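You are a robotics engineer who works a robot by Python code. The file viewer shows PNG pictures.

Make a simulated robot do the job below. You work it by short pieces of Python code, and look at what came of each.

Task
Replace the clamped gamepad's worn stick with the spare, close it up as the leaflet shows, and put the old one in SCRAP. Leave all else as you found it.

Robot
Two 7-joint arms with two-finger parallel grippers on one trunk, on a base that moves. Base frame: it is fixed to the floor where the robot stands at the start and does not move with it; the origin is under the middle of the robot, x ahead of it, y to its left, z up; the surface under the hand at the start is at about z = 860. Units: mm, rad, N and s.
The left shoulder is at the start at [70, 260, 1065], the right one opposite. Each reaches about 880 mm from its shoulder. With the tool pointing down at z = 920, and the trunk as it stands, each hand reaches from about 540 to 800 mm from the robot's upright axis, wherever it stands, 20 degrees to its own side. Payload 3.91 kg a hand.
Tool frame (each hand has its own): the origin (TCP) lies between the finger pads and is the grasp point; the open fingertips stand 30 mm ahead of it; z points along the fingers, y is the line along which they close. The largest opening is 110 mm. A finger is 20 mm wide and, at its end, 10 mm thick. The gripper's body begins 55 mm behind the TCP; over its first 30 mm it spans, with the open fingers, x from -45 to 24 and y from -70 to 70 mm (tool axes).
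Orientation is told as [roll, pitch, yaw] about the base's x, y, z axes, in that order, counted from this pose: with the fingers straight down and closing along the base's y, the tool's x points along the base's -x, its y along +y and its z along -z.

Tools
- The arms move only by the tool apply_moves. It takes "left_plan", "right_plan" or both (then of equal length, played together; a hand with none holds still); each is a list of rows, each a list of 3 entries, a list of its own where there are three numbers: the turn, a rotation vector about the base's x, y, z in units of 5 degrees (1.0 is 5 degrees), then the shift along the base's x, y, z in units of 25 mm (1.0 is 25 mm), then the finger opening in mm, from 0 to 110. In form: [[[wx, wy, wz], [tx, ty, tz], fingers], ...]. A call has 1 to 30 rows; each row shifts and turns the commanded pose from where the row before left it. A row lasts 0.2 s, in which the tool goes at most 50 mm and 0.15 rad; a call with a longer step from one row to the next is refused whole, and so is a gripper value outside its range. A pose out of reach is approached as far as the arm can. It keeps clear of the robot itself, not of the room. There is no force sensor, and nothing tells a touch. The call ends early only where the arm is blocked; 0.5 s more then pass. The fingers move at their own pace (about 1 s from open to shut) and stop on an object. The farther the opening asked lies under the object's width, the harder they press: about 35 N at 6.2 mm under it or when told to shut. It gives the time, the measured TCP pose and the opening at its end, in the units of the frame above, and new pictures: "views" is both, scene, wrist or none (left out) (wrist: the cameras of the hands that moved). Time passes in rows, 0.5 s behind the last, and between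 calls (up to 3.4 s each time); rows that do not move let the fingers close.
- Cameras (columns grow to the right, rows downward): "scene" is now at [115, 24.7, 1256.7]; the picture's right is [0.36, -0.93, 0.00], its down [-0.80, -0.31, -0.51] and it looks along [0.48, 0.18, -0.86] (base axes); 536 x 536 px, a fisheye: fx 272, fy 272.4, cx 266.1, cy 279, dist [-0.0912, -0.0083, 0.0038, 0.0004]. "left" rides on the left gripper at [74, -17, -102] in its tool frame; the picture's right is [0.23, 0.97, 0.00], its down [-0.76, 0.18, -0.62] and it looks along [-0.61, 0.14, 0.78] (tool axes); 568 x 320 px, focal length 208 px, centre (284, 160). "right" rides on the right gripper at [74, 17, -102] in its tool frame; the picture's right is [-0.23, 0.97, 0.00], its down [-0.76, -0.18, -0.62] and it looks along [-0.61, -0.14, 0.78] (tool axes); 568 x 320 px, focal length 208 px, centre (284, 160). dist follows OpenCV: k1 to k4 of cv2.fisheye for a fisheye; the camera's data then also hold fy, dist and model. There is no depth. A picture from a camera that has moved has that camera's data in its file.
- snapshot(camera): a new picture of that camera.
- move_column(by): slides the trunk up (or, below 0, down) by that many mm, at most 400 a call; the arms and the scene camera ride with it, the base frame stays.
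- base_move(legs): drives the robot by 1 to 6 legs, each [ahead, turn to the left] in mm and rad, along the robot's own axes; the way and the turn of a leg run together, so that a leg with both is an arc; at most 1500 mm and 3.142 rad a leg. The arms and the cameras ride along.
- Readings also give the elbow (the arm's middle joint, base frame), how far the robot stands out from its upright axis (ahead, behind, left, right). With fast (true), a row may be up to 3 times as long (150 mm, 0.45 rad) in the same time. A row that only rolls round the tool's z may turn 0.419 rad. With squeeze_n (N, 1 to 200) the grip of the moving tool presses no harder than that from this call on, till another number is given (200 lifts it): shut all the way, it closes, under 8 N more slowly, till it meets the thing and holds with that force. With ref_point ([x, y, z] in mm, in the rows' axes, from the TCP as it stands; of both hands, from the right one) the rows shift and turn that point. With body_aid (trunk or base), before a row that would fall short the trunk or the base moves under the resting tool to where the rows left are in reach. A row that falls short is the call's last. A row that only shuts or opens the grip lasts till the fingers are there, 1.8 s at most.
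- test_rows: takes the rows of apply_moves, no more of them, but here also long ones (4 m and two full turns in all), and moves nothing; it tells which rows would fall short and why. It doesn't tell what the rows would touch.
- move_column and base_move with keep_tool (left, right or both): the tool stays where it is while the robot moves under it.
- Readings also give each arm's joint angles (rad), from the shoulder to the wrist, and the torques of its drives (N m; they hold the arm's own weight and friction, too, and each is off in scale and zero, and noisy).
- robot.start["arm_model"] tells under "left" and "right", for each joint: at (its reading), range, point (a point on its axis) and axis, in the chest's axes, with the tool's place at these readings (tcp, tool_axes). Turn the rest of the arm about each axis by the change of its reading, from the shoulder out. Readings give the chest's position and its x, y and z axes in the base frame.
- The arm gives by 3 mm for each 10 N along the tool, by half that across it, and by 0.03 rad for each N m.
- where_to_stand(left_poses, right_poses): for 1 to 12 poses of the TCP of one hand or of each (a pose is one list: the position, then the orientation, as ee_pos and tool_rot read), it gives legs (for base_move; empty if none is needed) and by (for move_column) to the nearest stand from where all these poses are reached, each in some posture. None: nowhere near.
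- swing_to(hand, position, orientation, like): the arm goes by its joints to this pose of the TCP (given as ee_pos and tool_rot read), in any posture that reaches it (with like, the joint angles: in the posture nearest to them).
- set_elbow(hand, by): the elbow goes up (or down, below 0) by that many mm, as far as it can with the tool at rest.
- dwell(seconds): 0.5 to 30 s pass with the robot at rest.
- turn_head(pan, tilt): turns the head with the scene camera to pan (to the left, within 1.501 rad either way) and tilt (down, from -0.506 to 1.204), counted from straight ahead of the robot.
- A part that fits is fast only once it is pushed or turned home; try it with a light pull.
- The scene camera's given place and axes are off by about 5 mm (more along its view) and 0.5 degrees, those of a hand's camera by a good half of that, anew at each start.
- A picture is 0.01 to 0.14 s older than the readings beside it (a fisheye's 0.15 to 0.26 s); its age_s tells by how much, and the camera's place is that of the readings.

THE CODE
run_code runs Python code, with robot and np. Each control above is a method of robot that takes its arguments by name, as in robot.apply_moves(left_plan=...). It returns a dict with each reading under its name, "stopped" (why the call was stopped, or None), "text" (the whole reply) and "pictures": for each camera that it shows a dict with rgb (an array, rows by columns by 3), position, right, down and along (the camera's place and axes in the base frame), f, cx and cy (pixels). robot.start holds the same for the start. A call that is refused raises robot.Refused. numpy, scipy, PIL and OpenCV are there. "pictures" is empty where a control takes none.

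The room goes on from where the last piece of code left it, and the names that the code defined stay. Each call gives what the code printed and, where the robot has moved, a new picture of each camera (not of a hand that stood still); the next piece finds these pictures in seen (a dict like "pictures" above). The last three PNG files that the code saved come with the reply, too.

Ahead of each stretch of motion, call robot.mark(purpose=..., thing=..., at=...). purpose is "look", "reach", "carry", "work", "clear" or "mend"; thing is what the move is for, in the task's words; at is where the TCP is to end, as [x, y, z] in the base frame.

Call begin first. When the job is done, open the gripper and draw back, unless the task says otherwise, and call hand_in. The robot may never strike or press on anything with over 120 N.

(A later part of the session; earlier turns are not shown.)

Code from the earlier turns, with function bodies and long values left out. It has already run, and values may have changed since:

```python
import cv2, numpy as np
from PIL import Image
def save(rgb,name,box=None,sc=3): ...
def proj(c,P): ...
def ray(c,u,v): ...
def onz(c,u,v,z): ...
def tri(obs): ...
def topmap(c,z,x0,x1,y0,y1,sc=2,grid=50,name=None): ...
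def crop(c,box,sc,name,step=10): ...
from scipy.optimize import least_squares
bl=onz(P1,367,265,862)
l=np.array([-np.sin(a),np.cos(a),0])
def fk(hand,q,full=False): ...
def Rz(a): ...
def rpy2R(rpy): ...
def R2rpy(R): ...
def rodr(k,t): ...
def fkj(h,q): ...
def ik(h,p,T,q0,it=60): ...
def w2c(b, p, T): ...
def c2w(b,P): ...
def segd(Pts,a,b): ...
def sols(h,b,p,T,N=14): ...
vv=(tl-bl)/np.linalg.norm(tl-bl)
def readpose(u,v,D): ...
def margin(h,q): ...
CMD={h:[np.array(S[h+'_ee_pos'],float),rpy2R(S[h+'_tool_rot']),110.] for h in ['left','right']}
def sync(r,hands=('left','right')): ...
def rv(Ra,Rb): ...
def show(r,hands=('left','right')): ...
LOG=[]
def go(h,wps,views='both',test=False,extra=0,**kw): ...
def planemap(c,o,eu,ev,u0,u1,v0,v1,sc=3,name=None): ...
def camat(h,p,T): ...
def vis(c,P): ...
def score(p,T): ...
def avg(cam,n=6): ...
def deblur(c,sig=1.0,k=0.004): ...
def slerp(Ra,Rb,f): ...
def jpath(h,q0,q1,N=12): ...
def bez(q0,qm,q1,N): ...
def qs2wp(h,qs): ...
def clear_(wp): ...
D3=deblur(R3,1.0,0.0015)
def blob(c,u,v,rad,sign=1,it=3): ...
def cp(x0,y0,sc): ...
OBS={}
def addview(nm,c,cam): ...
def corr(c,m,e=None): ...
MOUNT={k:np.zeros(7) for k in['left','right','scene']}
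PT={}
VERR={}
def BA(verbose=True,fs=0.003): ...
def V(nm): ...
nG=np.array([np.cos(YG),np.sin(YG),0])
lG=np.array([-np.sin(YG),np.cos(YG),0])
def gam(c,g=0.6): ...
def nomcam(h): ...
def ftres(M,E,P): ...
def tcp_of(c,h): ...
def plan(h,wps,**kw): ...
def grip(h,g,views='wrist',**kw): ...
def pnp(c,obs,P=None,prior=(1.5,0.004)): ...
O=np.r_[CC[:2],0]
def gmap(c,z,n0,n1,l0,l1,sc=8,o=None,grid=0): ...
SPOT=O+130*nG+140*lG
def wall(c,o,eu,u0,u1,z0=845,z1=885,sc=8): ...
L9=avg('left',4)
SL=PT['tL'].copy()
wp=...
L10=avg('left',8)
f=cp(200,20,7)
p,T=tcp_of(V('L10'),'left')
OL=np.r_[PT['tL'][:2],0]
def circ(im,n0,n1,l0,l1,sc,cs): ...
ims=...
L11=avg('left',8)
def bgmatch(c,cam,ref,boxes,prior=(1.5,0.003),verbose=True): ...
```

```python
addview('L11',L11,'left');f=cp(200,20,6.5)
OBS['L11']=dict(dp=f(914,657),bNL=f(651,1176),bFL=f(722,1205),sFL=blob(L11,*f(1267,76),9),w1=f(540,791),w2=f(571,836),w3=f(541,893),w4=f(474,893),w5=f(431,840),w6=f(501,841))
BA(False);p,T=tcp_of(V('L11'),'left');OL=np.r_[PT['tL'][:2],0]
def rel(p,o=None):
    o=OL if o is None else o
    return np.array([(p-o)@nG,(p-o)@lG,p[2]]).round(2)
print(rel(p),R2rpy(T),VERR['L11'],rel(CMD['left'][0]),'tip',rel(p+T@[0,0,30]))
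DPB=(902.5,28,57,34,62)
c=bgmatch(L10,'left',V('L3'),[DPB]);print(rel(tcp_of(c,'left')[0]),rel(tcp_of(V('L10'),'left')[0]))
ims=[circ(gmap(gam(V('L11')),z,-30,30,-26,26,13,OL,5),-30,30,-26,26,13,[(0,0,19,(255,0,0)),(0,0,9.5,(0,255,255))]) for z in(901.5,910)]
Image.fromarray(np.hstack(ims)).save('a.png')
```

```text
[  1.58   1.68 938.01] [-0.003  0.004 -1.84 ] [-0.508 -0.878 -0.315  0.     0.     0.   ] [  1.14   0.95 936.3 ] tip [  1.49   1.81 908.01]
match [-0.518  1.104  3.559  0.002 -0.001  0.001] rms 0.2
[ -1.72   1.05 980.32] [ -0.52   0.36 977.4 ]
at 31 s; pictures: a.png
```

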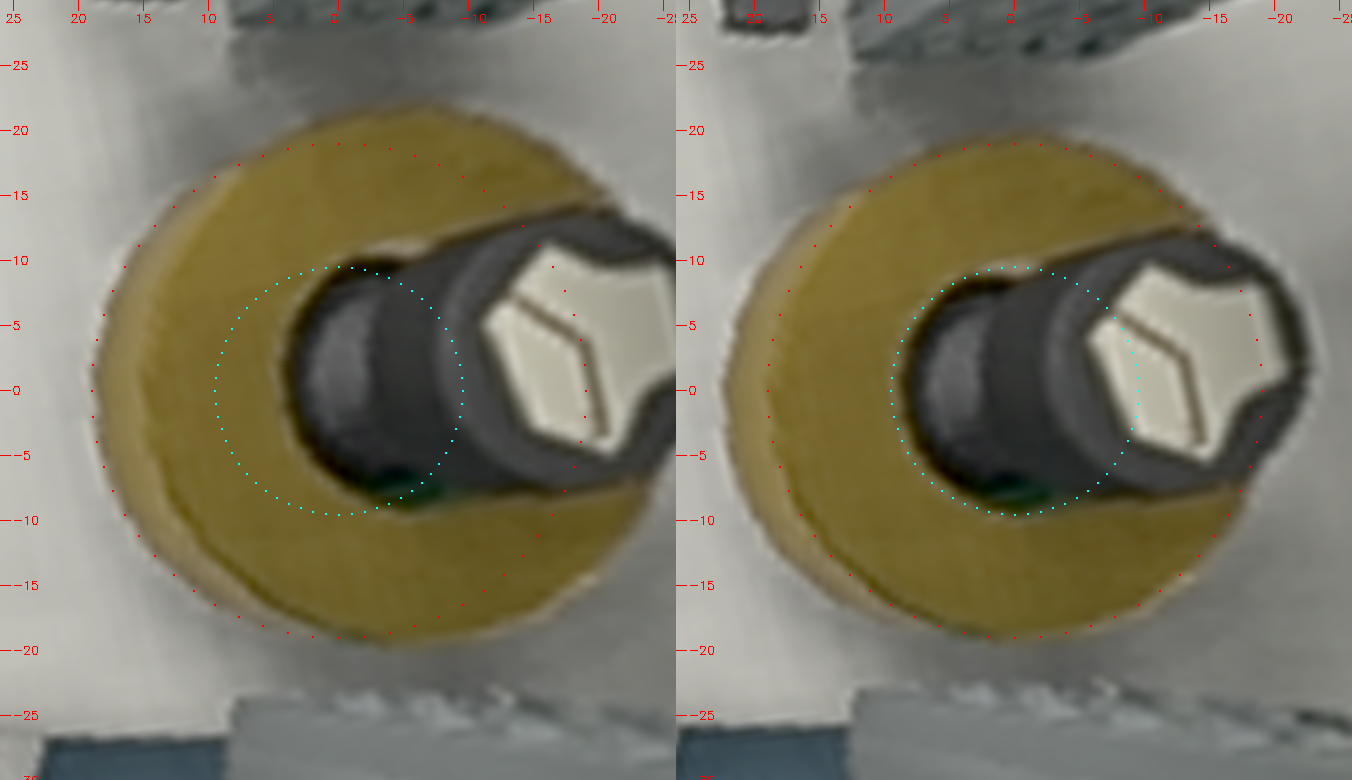

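```python
def track(c,cam,ref,names,half=7,verbose=True):
    """find marks of a reference view in picture c by warped template matching"""
    c0=corr(c,MOUNT[cam]);out={}
    for k in names:
        P=PT[k];z=P[2];hw=HW.get(k,half)
        a=gmap(ref,z,-hw,hw,-hw,hw,4,P).astype(np.float32).mean(2);b=gmap(c0,z,-hw-5,hw+5,-hw-5,hw+5,4,P).astype(np.float32).mean(2)
        m=cv2.matchTemplate(b,a,cv2.TM_CCOEFF_NORMED);_,mx,_,(x,y)=cv2.minMaxLoc(m)
        if mx<0.75 or not(0<x<m.shape[1]-1 and 0<y<m.shape[0]-1):
            if verbose:print('lost',k,round(mx,2))
            continue
        dx=(m[y,x-1]-m[y,x+1])/(2*(m[y,x-1]-2*m[y,x]+m[y,x+1]));dy=(m[y-1,x]-m[y+1,x])/(2*(m[y-1,x]-2*m[y,x]+m[y+1,x]))
        out[k]=tuple(proj(c0,P-lG*((x+dx)/4-5)-nG*((y+dy)/4-5)))
    return out
HW={'dp':9,'w6':7,'bNL':4.5,'bFL':4.5,'bNR':4.5,'bFR':4.5,'sFL':6,'sFR':6,'sNL':6,'sNR':6,'cL':6,'cR':6}
def locate(c,h,ref,names,verbose=True):
    o=track(c,h,ref,names);d=pnp(corr(c,MOUNT[h]),o,prior=(1.0,0.0015));p,T=tcp_of(d,h)
    if verbose:print(list(o),'tcp',rel(p),'tip',rel(p+T@[0,0,30]),R2rpy(T).round(4),'cmd',rel(CMD[h][0]))
    return d,p,T
r=go('left',[(CMD['left'][0]-1.4*nG-1.5*lG+[0,0,-2.6],None,None)],n=2,views='none')
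L12=avg('left',4);d,p,T=locate(L12,'left',V('L11'),['dp','w6','bNL','sFL'])
e=rel(p)
if abs(e[0])<0.9 and abs(e[1])<1.5 and 934.5<e[2]<936.6:
    r=grip('left',0);L13=avg('left',6);crop(L13,(200,20,400,210),6.5,'a.png');d,p,T=locate(L13,'left',V('L11'),['dp','w6','bNL','sFL'])
```

```text
t 31.8 stopped None
left pos [365.7, 50.2, 936.3] err [0.4 1.4 2.6] rot [-0.004, 0.002, -1.84] rerr [0.003 0.003 0.002] gap 48.0
   q [1.663, 0.005, -2.093, 2.065, -1.065, -0.152, 1.726] tq [18.07, 0.69, 7.39, 0.59, -0.36, -0.02, 0.08] elb [446.4, 234.1, 1319.4]
chest [0.6, -0.5, 1298.9] [-1.4, -0.7, 0.001]
pnp [-0.105  0.448  0.977 -0.     0.     0.   ] rms 0.03
['dp', 'w6', 'bNL', 'sFL'] tcp [  0.12   0.1  935.01] tip [  0.07   0.2  905.01] [-0.002  0.003 -1.839] cmd [ -0.26  -0.55 933.7 ]
t 32.8 stopped None
left pos [365.8, 50.1, 936.1] err [0.5 1.3 2.4] rot [-0.006, -0.002, -1.839] rerr [-0.     0.006  0.003] gap 37.8
   q [1.662, 0.009, -2.091, 2.065, -1.061, -0.152, 1.721] tq [18.51, 0.55, 7.52, 0.19, -0.08, 0.19, 0.02] elb [451.2, 237.0, 1318.7]
chest [0.5, -0.3, 1298.9] [-1.4, -0.7, 0.001]
pnp [-0.016  0.264  0.562 -0.    -0.     0.   ] rms 0.05
['dp', 'w6', 'bNL', 'sFL'] tcp [  0.12  -0.06 934.98] tip [  0.01  -0.1  904.98] [-0.004 -0.001 -1.839] cmd [ -0.26  -0.55 933.7 ]
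at 33 s; pictures: scene, left, a.png
```

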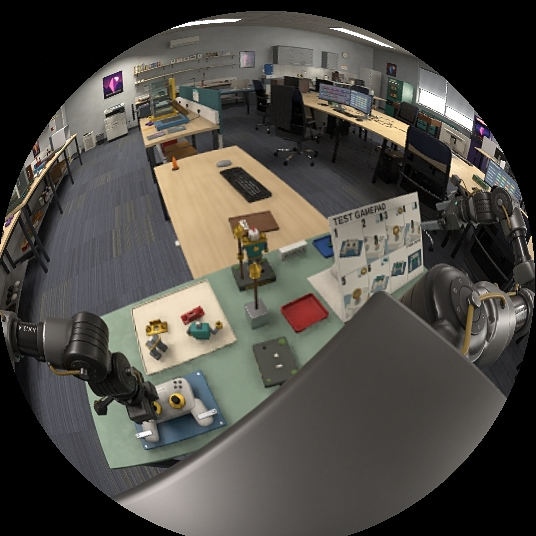

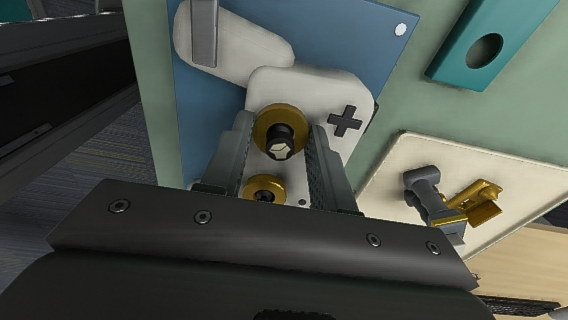

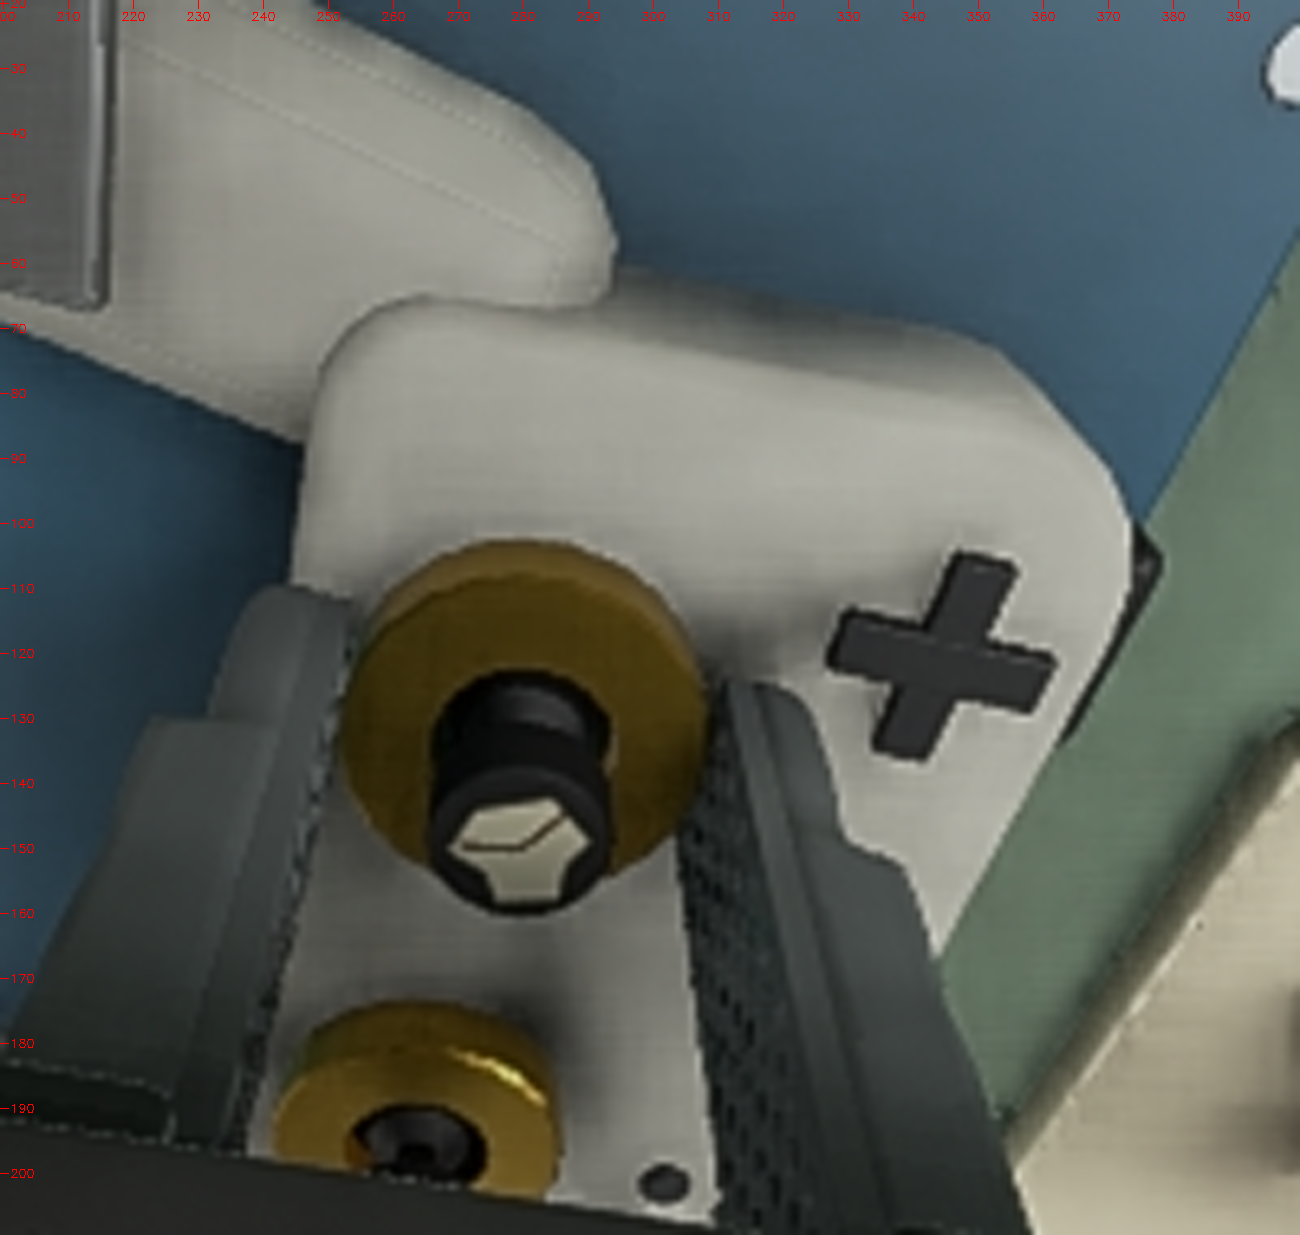

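```python
RING_GRASP=[CMD['left'][0].copy(),CMD['left'][1].copy()];RING_TCP=p.copy();RING_T=T.copy();V13=d
robot.mark(purpose="work",thing="brass ring of the worn stick",at=[365,49,985])
r=go('left',[(CMD['left'][0]+[0.6,0,8],None,None)],v=2.5,views='none')
L14=avg('left',6);crop(L14,(200,20,400,210),6.5,'a.png');d,p,T=locate(L14,'left',V('L11'),['dp','w6','bNL','sFL'])
```

```text
t 34.2 stopped None
left pos [366.2, 50.6, 936.6] err [ 0.3  1.8 -5.1] rot [-0.006, -0.003, -1.839] rerr [-0.001  0.007  0.003] gap 38.4
   q [1.665, 0.012, -2.087, 2.072, -1.063, -0.152, 1.726] tq [24.23, 1.03, 10.04, 1.71, -0.84, 0.52, 0.09] elb [446.1, 238.2, 1316.8]
chest [1.5, -0.3, 1299.0] [-1.4, -0.7, 0.001]
pnp [ 0.818  0.079  1.335 -0.    -0.     0.   ] rms 0.03
['dp', 'w6', 'bNL', 'sFL'] tcp [  0.15   0.25 936.36] tip [ -0.01   0.16 906.36] [-0.005 -0.003 -1.839] cmd [  0.32  -0.39 941.7 ]
at 34 s; pictures: scene, a.png
```

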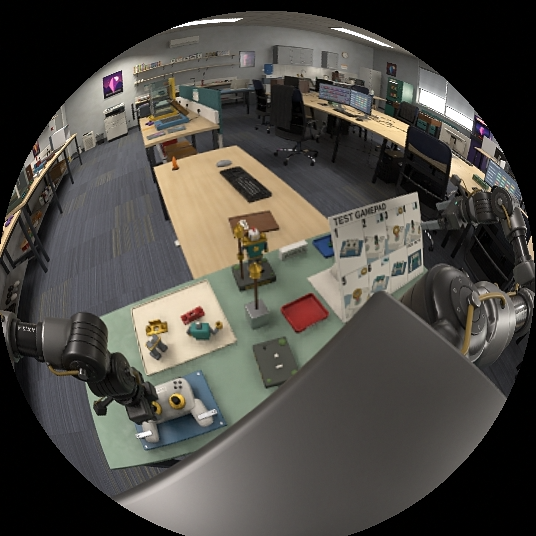

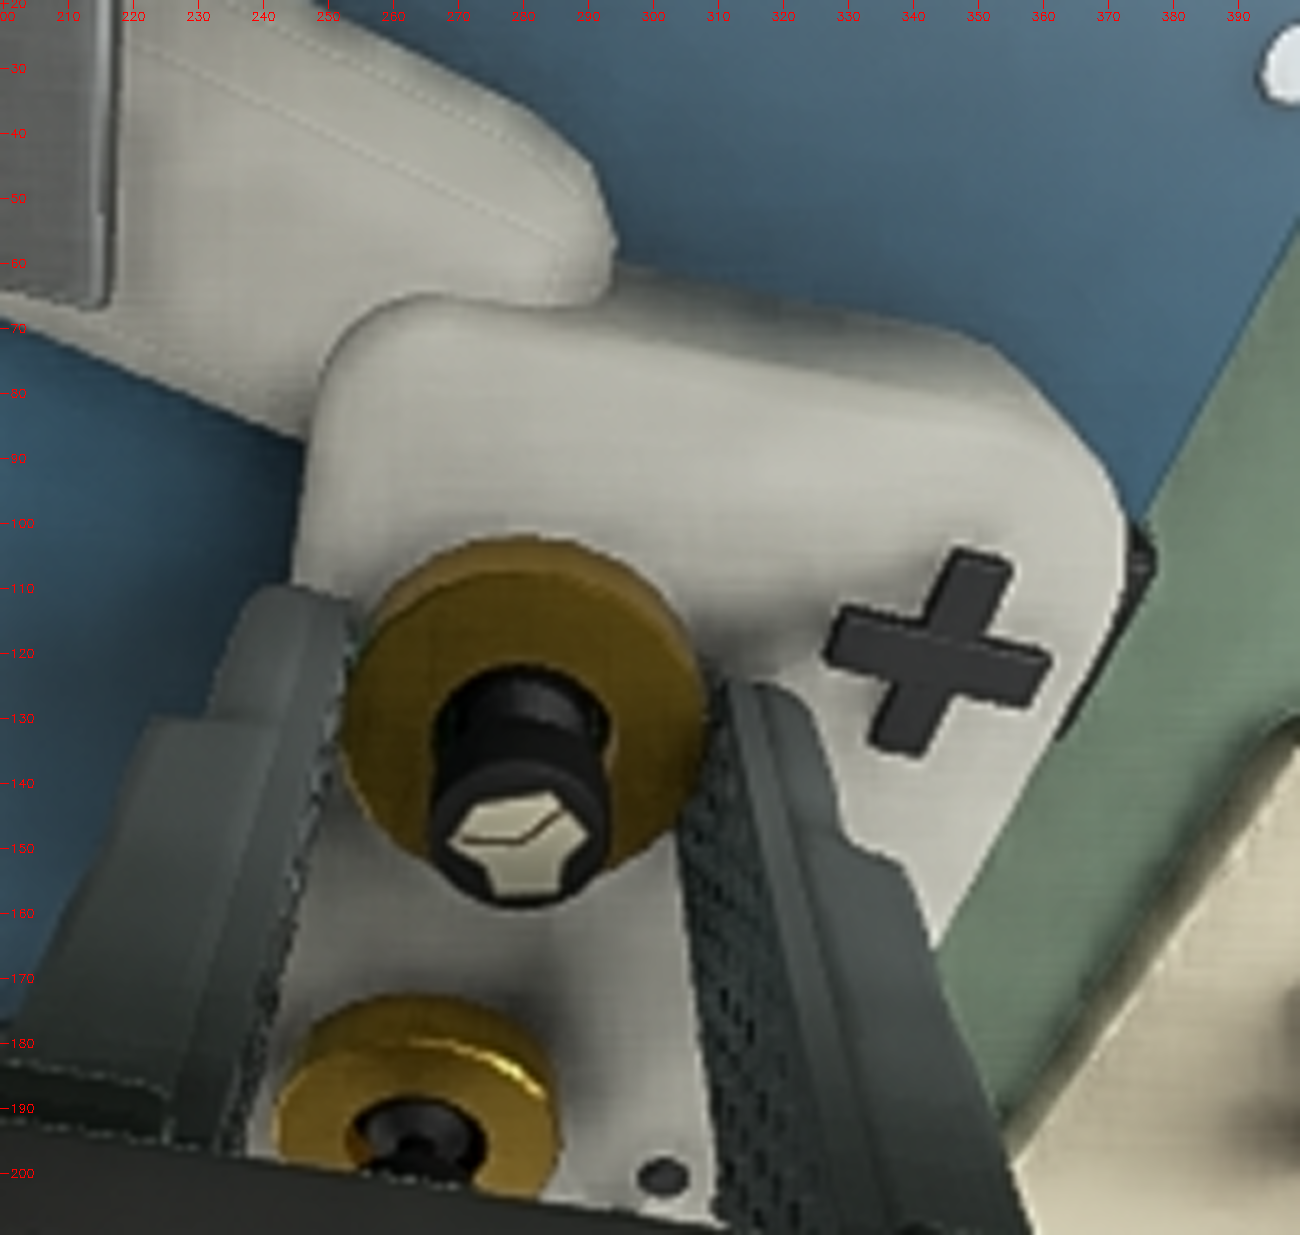

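```python
def force(h,r1,r0):
    q=np.array(r1[h+'_joint angles']);t,R,J,A=fkj(h,q);Jm=np.cross(A,t-J)/1000
    dt=np.array(r1[h+'_joint torques'])-np.array(r0[h+'_joint torques']);w=1/np.array([0.7,0.6,0.4,0.4,0.15,0.15,0.1])
    F=np.linalg.lstsq(Jm*w[:,None],dt*w,rcond=None)[0];return np.array([F@nG,F@lG,F[2]]).round(1),(dt-Jm@F).round(2),round(float(dt[6]),2)
print(force('left',LOG[-1],LOG[-2]))
a=planemap(D3,bl,-l,vv,215,300,150,225,8);b=planemap(D3,bl,-l,vv,5,90,10,85,8)
Image.fromarray(np.hstack([a,b])).save('a.png')
crop(D3,(200,70,280,125),16,'b.png',0)
```

```text
(array([-1.8,  3.2, 19.2]), array([ 0.36, -0.65, -0.18,  0.35, -0.02, -0.1 ,  0.07]), 0.07)
at 34 s; pictures: a.png, b.png
```

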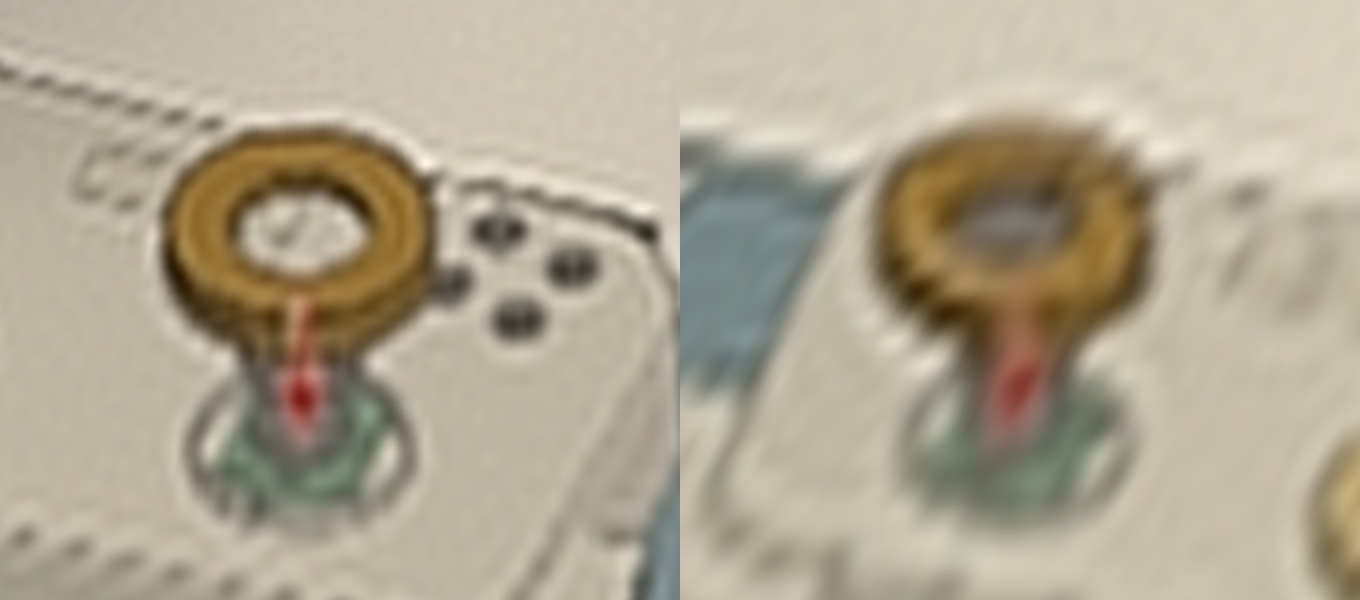

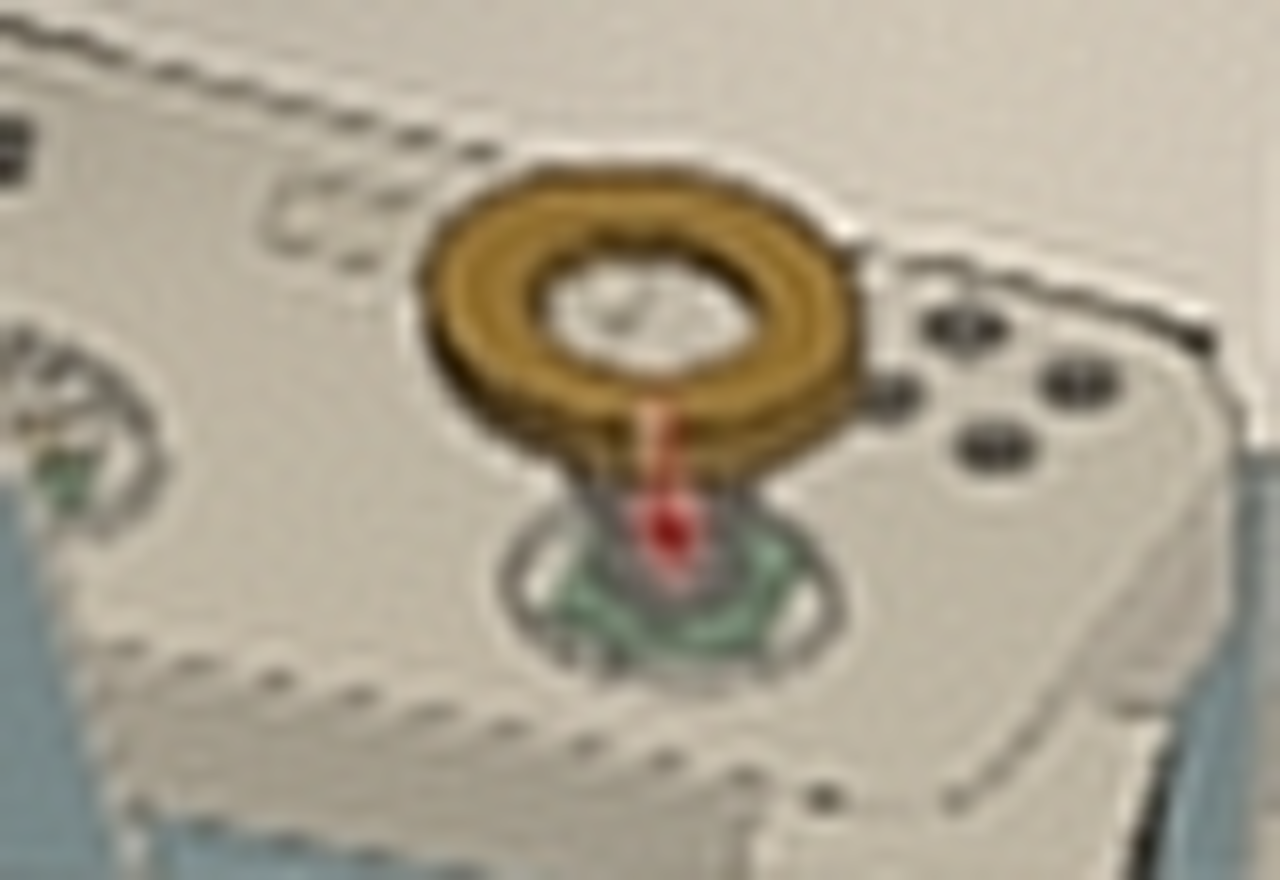

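```python
R_GRIP=LOG[-2]
r=go('left',[(CMD['left'][0]+[0,0,-3],Rz(0.10)@CMD['left'][1],None)],n=3,views='none')
print(force('left',r,R_GRIP))
L15=avg('left',6);crop(L15,(200,20,400,210),6.5,'a.png');d,p,T=locate(L15,'left',V('L11'),['dp','w6','bNL','sFL'])
```

```text
t 35.1 stopped None
left pos [366.2, 50.6, 936.7] err [ 0.3  1.8 -2. ] rot [-0.003, -0.002, -1.738] rerr [-0.001  0.003  0.004] gap 38.0
   q [1.658, 0.014, -2.08, 2.072, -1.075, -0.155, 1.827] tq [20.48, 0.41, 8.57, 1.61, -0.52, 0.77, 0.09] elb [449.0, 239.1, 1315.7]
chest [1.2, -0.3, 1299.2] [-1.4, -0.7, 0.001]
(array([-2.9,  2. ,  9.6]), array([-0.02, -0.54,  0.02,  0.08, -0.05, -0.04,  0.07]), 0.07)
pnp [-0.709  0.328  0.546 -0.     0.001 -0.   ] rms 0.08
['dp', 'w6', 'bNL', 'sFL'] tcp [  0.02   0.16 936.51] tip [ -0.04   0.11 906.51] [-0.002 -0.001 -1.739] cmd [  0.32  -0.39 938.7 ]
at 35 s; pictures: scene, left, a.png
```

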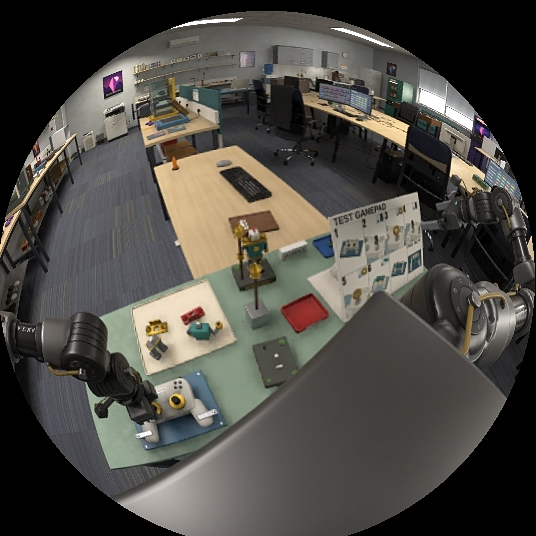

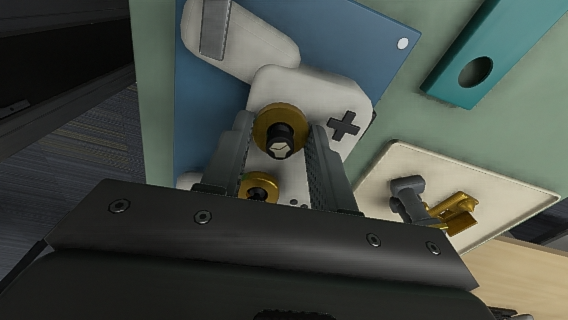

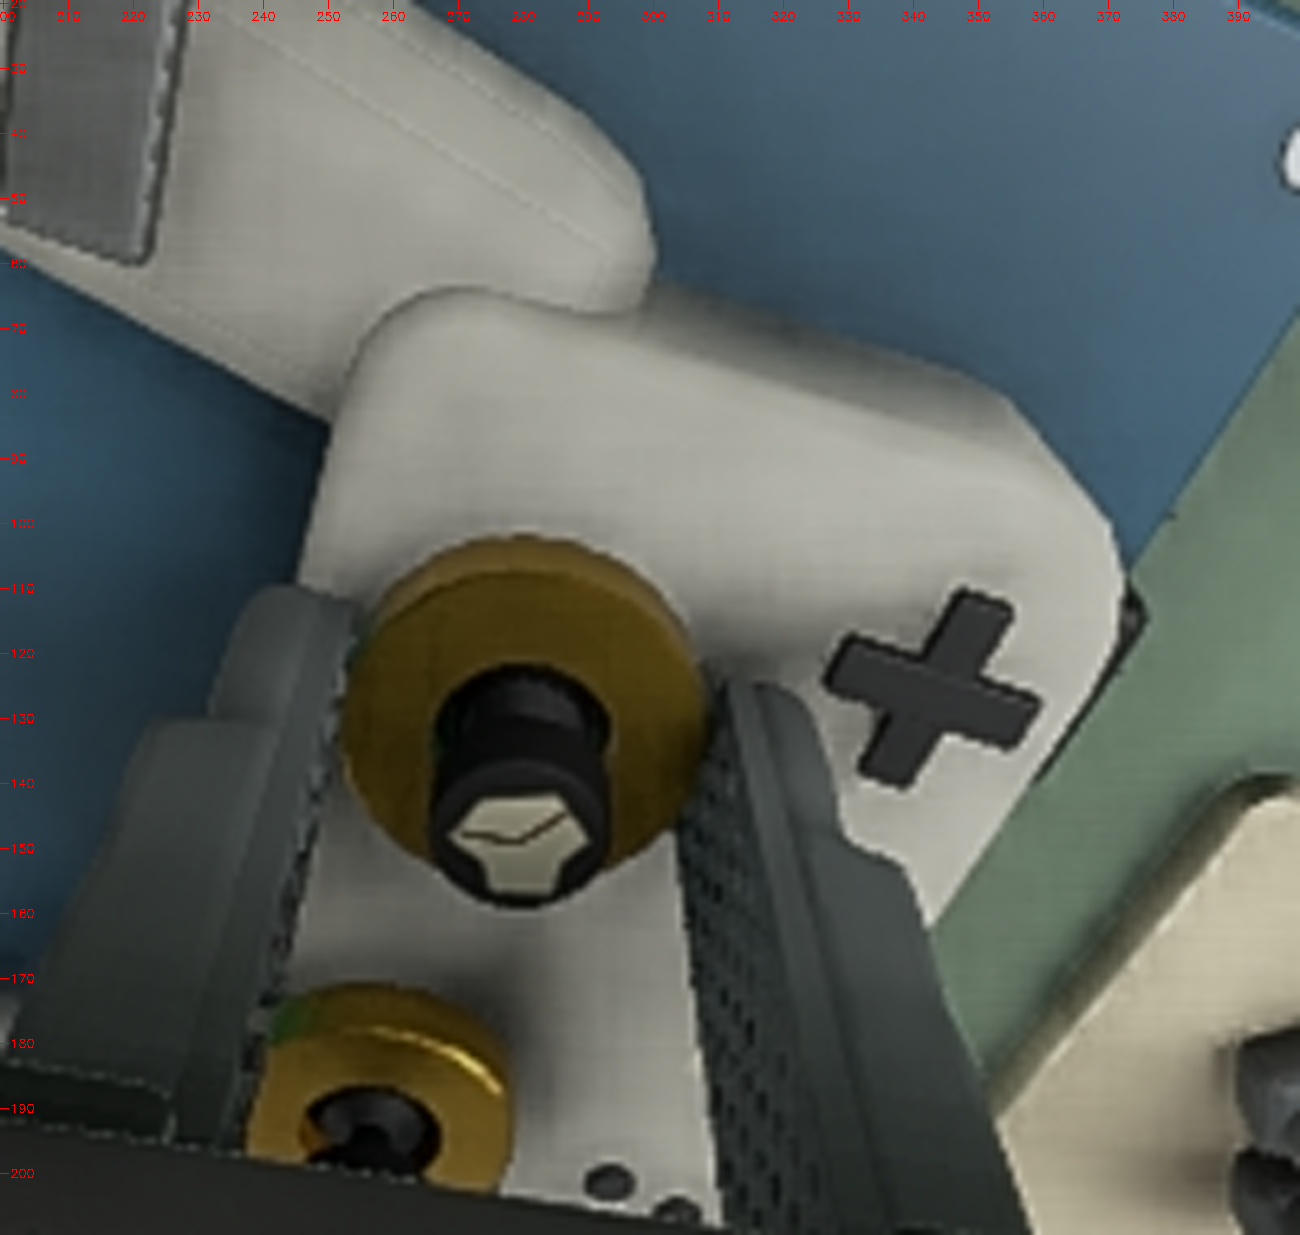

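```python
for k in range(3):
    r=go('left',[(None,Rz(0.35)@CMD['left'][1],None)],n=3,views='none') if False else None
    rows=[[[0,0,0.35/3/np.radians(5)],[0,0,0],0]]*3
    r=robot.apply_moves(left_plan=rows);CMD['left'][1]=Rz(0.35)@CMD['left'][1];LOG.append(r);show(r,('left',))
    F=force('left',r,R_GRIP);print(F)
    c=avg('left',3);d,p,T=locate(c,'left',V('L11'),['dp','w6','sFL','cL'])
    if r['stopped'] or p[2]>937.8 or abs(r['left_joint torques'][6])>0.35: break
L16=avg('left',6);crop(L16,(180,20,400,210),6,'a.png')
```

```text
t 36.1 stopped None
left pos [366.5, 50.6, 936.8] err [ 0.6  1.8 -1.9] rot [-0.004, 0.0, -1.392] rerr [-0.001  0.004 -0.   ] gap 38.0
   q [1.637, 0.019, -2.072, 2.059, -1.089, -0.162, 2.161] tq [20.32, 1.24, 9.07, 1.31, -0.54, 0.34, 0.12] elb [449.7, 237.6, 1312.8]
chest [0.7, -0.8, 1304.0] [-1.4, -0.7, 0.001]
(array([-1.2,  1.7,  9.5]), array([-0.73,  0.18,  0.27,  0.4 , -0.07, -0.13,  0.1 ]), 0.1)
lost cL 1.0
pnp [-0.877 -0.531  0.953 -0.     0.    -0.   ] rms 0.05
['dp', 'w6', 'sFL'] tcp [  0.27  -0.18 936.08] tip [  0.14  -0.2  906.08] [-0.004  0.001 -1.392] cmd [  0.32  -0.39 938.7 ]
t 37.1 stopped None
left pos [366.6, 50.7, 936.9] err [ 0.7  1.9 -1.8] rot [-0.003, 0.0, -1.044] rerr [-0.002  0.003 -0.002] gap 38.0
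   q [1.616, 0.031, -2.044, 2.059, -1.124, -0.173, 2.503] tq [19.84, 1.1, 8.52, 1.27, -0.38, 0.53, 0.07] elb [447.0, 246.4, 1307.2]
chest [0.8, -0.9, 1304.0] [-1.4, -0.7, 0.001]
(array([-1.9,  1.4,  7.3]), array([-0.31,  0.27,  0.1 ,  0.19, -0.01, -0.05,  0.05]), 0.05)
lost dp 0.44
lost cL 1.0
pnp [-0.374 -0.551 -0.246 -0.     0.    -0.   ] rms 0.02
['w6', 'sFL'] tcp [ -0.05  -0.01 936.42] tip [ -0.12  -0.09 906.42] [-0.003 -0.    -1.045] cmd [  0.32  -0.39 938.7 ]
t 38.1 stopped None
left pos [367.2, 50.4, 935.7] err [ 1.3  1.6 -3. ] rot [-0.005, -0.001, -0.69] rerr [-0.004  0.002  0.002] gap 38.0
   q [1.616, 0.04, -2.025, 2.068, -1.141, -0.169, 2.861] tq [19.35, 0.46, 8.64, 1.74, -0.46, 0.39, 0.06] elb [446.7, 247.0, 1304.0]
chest [-0.7, 0.4, 1298.7] [-1.4, -0.7, 0.001]
(array([-2. ,  1.4,  7.2]), array([-0.72, -0.35,  0.24,  0.65, -0.11, -0.21,  0.04]), 0.04)
lost dp 0.5
lost cL 1.0
pnp [-0.104 -0.567  0.06  -0.    -0.    -0.   ] rms 0.04
['w6', 'sFL'] tcp [  0.19  -0.1  936.07] tip [  0.17  -0.23 906.07] [-0.004 -0.001 -0.69 ] cmd [  0.32  -0.39 938.7 ]
at 38 s; pictures: scene, left, a.png
```

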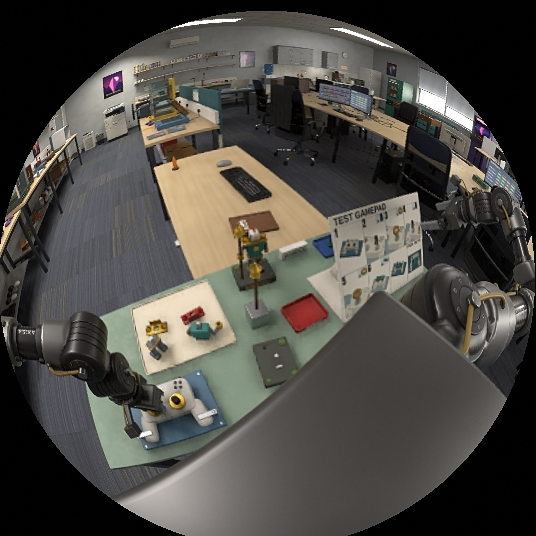

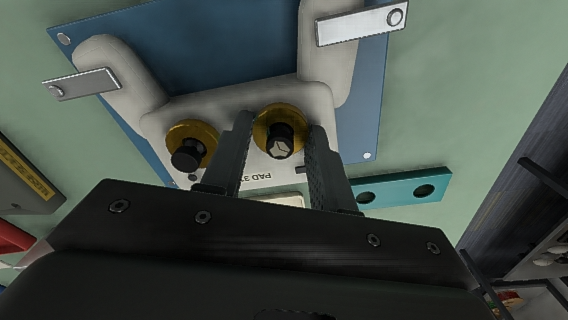

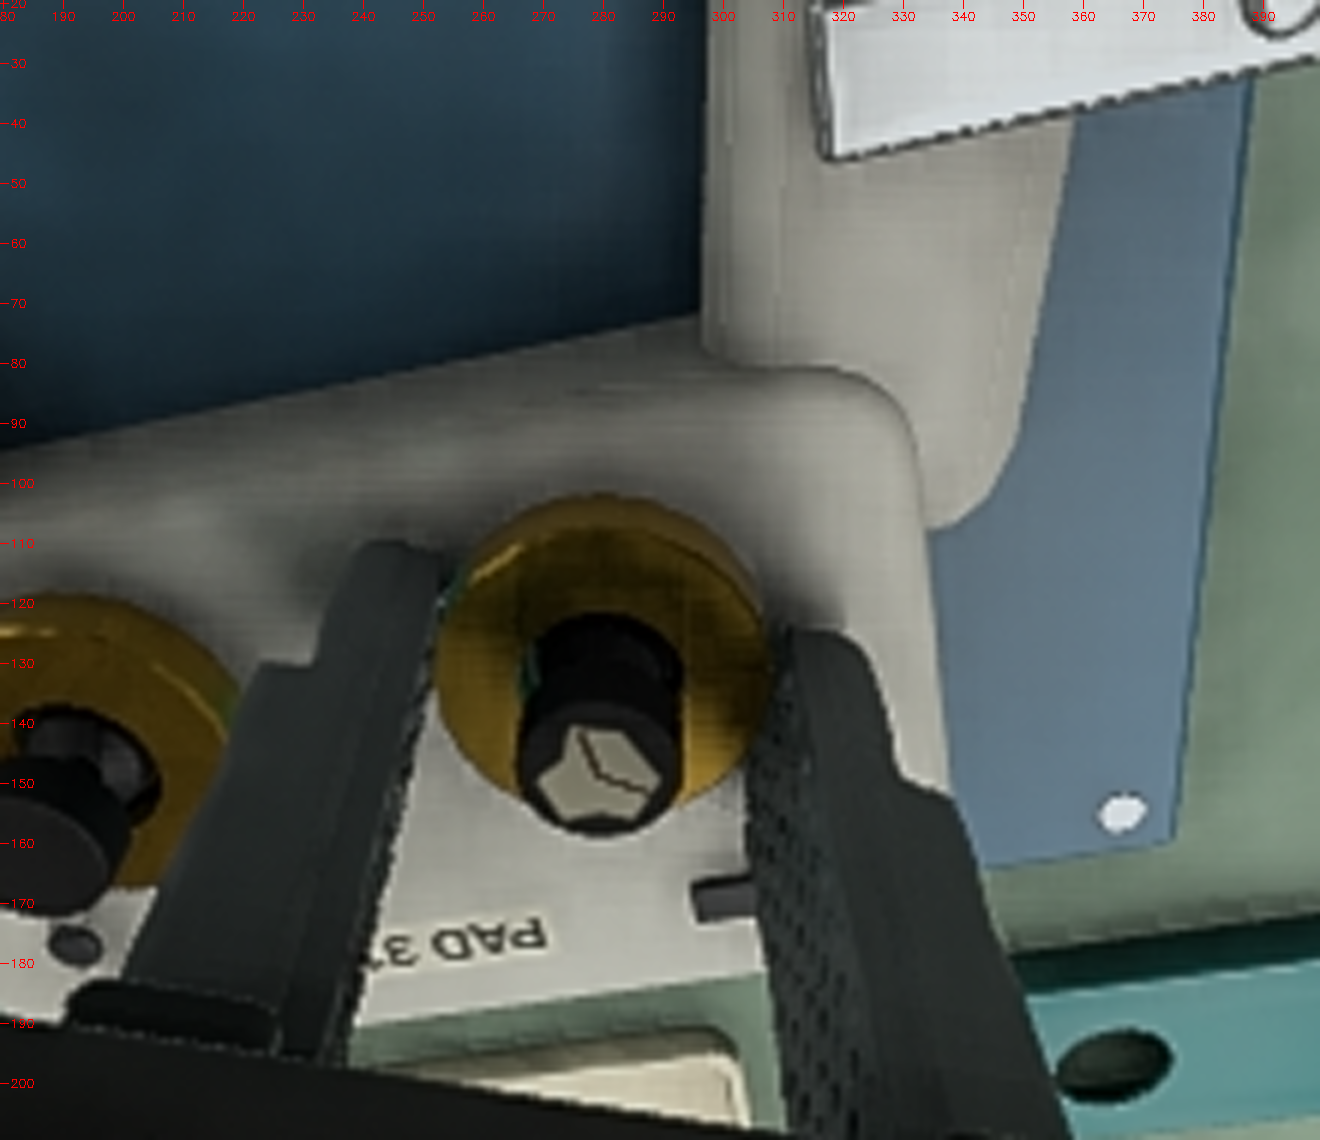

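```python
r=go('left',[(CMD['left'][0]+0.3*nG+[0,0,7],None,None)],v=3,views='none')
print(force('left',r,R_GRIP))
L17=avg('left',6);crop(L17,(180,20,400,210),6,'a.png');d,p,T=locate(L17,'left',V('L11'),['w6','sFL'])
```

```text
t 39.4 stopped None
left pos [366.5, 51.2, 940.9] err [ 0.3  2.5 -4.8] rot [-0.005, 0.0, -0.69] rerr [-0.004  0.003  0.002] gap 37.7
   q [1.623, 0.038, -2.018, 2.073, -1.147, -0.161, 2.871] tq [24.29, -0.17, 12.03, 0.47, 0.04, 0.12, 0.04] elb [447.0, 245.8, 1304.9]
chest [0.5, 0.4, 1299.4] [-1.4, -0.7, 0.001]
(array([ 0.4, -0.7, 19.1]), array([ 0.05, -0.77,  0.02, -0.15, -0.06,  0.03,  0.02]), 0.02)
pnp [-0.748 -0.244  0.265  0.     0.     0.   ] rms 0.06
['w6', 'sFL'] tcp [ -0.14   0.07 939.55] tip [ -0.24  -0.02 909.55] [-0.004  0.002 -0.69 ] cmd [  0.62  -0.39 945.7 ]
at 39 s; pictures: scene, left, a.png
```

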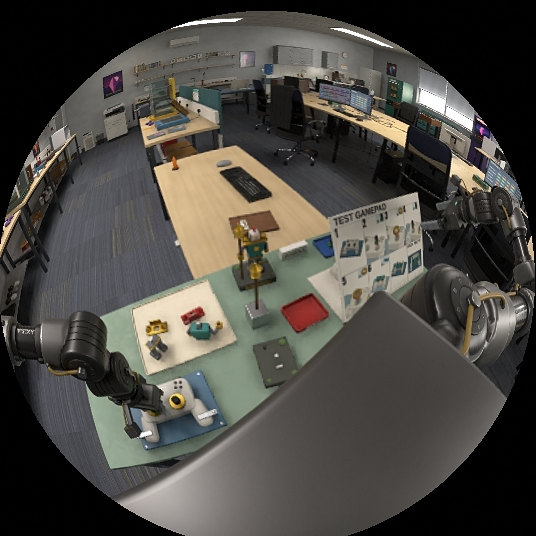

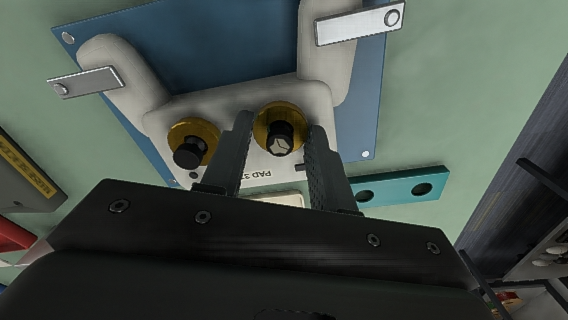

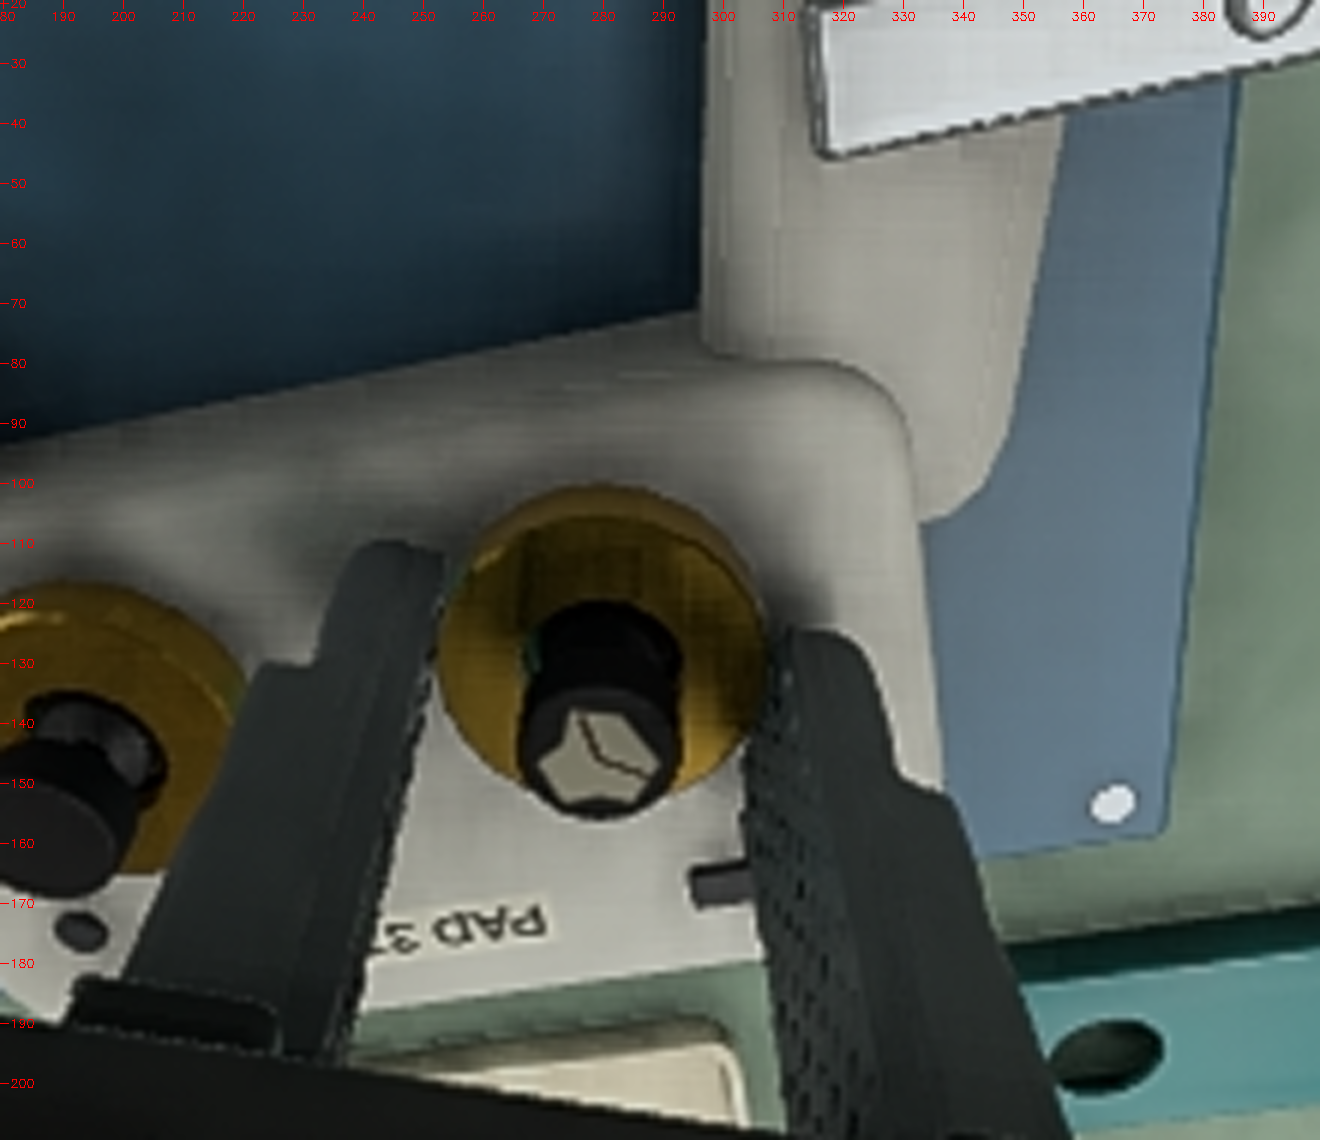

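```python
robot.mark(purpose="mend",thing="brass ring of the worn stick",at=[365,49,935])
base=RING_GRASP[0].copy()
r=go('left',[(base+[0,0,5.5],None,0)],n=1,views='none')
r=grip('left',45,views='none')
rows=[[[0,0,-1.15/5/np.radians(5)],[0,0,0],45]]*5+[[[0,0,0],[0,0,-2.75/25],45]]*2
r=robot.apply_moves(left_plan=rows);CMD['left']=[base.copy(),Rz(-1.15)@CMD['left'][1],45];LOG.append(r);show(r,('left',))
L18=avg('left',10);crop(L18,(200,20,400,210),6.5,'a.png');d18,p,T=locate(L18,'left',V('L11'),['dp','w6','bNL','sFL'])
```

```text
t 39.9 stopped None
left pos [366.3, 51.2, 941.2] err [1.  2.4 2. ] rot [-0.003, -0.007, -0.69] rerr [-0.007 -0.003  0.002] gap 37.6
   q [1.621, 0.04, -2.018, 2.075, -1.148, -0.169, 2.871] tq [15.69, -0.52, 7.49, 1.84, 0.64, 0.56, 0.01] elb [452.3, 247.4, 1303.5]
chest [0.4, 0.4, 1300.2] [-1.4, -0.7, 0.001]
t 40.7 stopped None
left pos [363.1, 51.6, 939.0] err [-2.2  2.8 -0.2] rot [-0.003, 0.002, -0.689] rerr [-0.001  0.003  0.003] gap 44.8
   q [1.618, 0.035, -2.019, 2.073, -1.15, -0.166, 2.873] tq [17.85, 0.07, 7.65, 0.4, -0.27, 0.14, 0.01] elb [449.0, 245.2, 1302.8]
chest [0.3, 0.1, 1299.7] [-1.4, -0.7, 0.001]
t 42.5 stopped None
left pos [366.1, 50.9, 934.2] err [0.8 2.1 0.5] rot [-0.009, 0.002, -1.838] rerr [0.004 0.008 0.004] gap 44.8
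   q [1.639, 0.009, -2.091, 2.047, -1.07, -0.159, 1.71] tq [17.93, 0.99, 7.46, -0.06, -0.12, -0.02, 0.01] elb [451.3, 232.7, 1317.5]
chest [0.4, 0.1, 1304.5] [-1.4, -0.7, 0.001]
pnp [ 0.79  -0.558 -0.282 -0.    -0.    -0.001] rms 0.05
['dp', 'w6', 'bNL', 'sFL'] tcp [  0.2   -0.36 934.22] tip [ -0.05  -0.34 904.22] [-0.008  0.001 -1.837] cmd [ -0.26  -0.55 933.7 ]
at 43 s; pictures: scene, left, a.png
```

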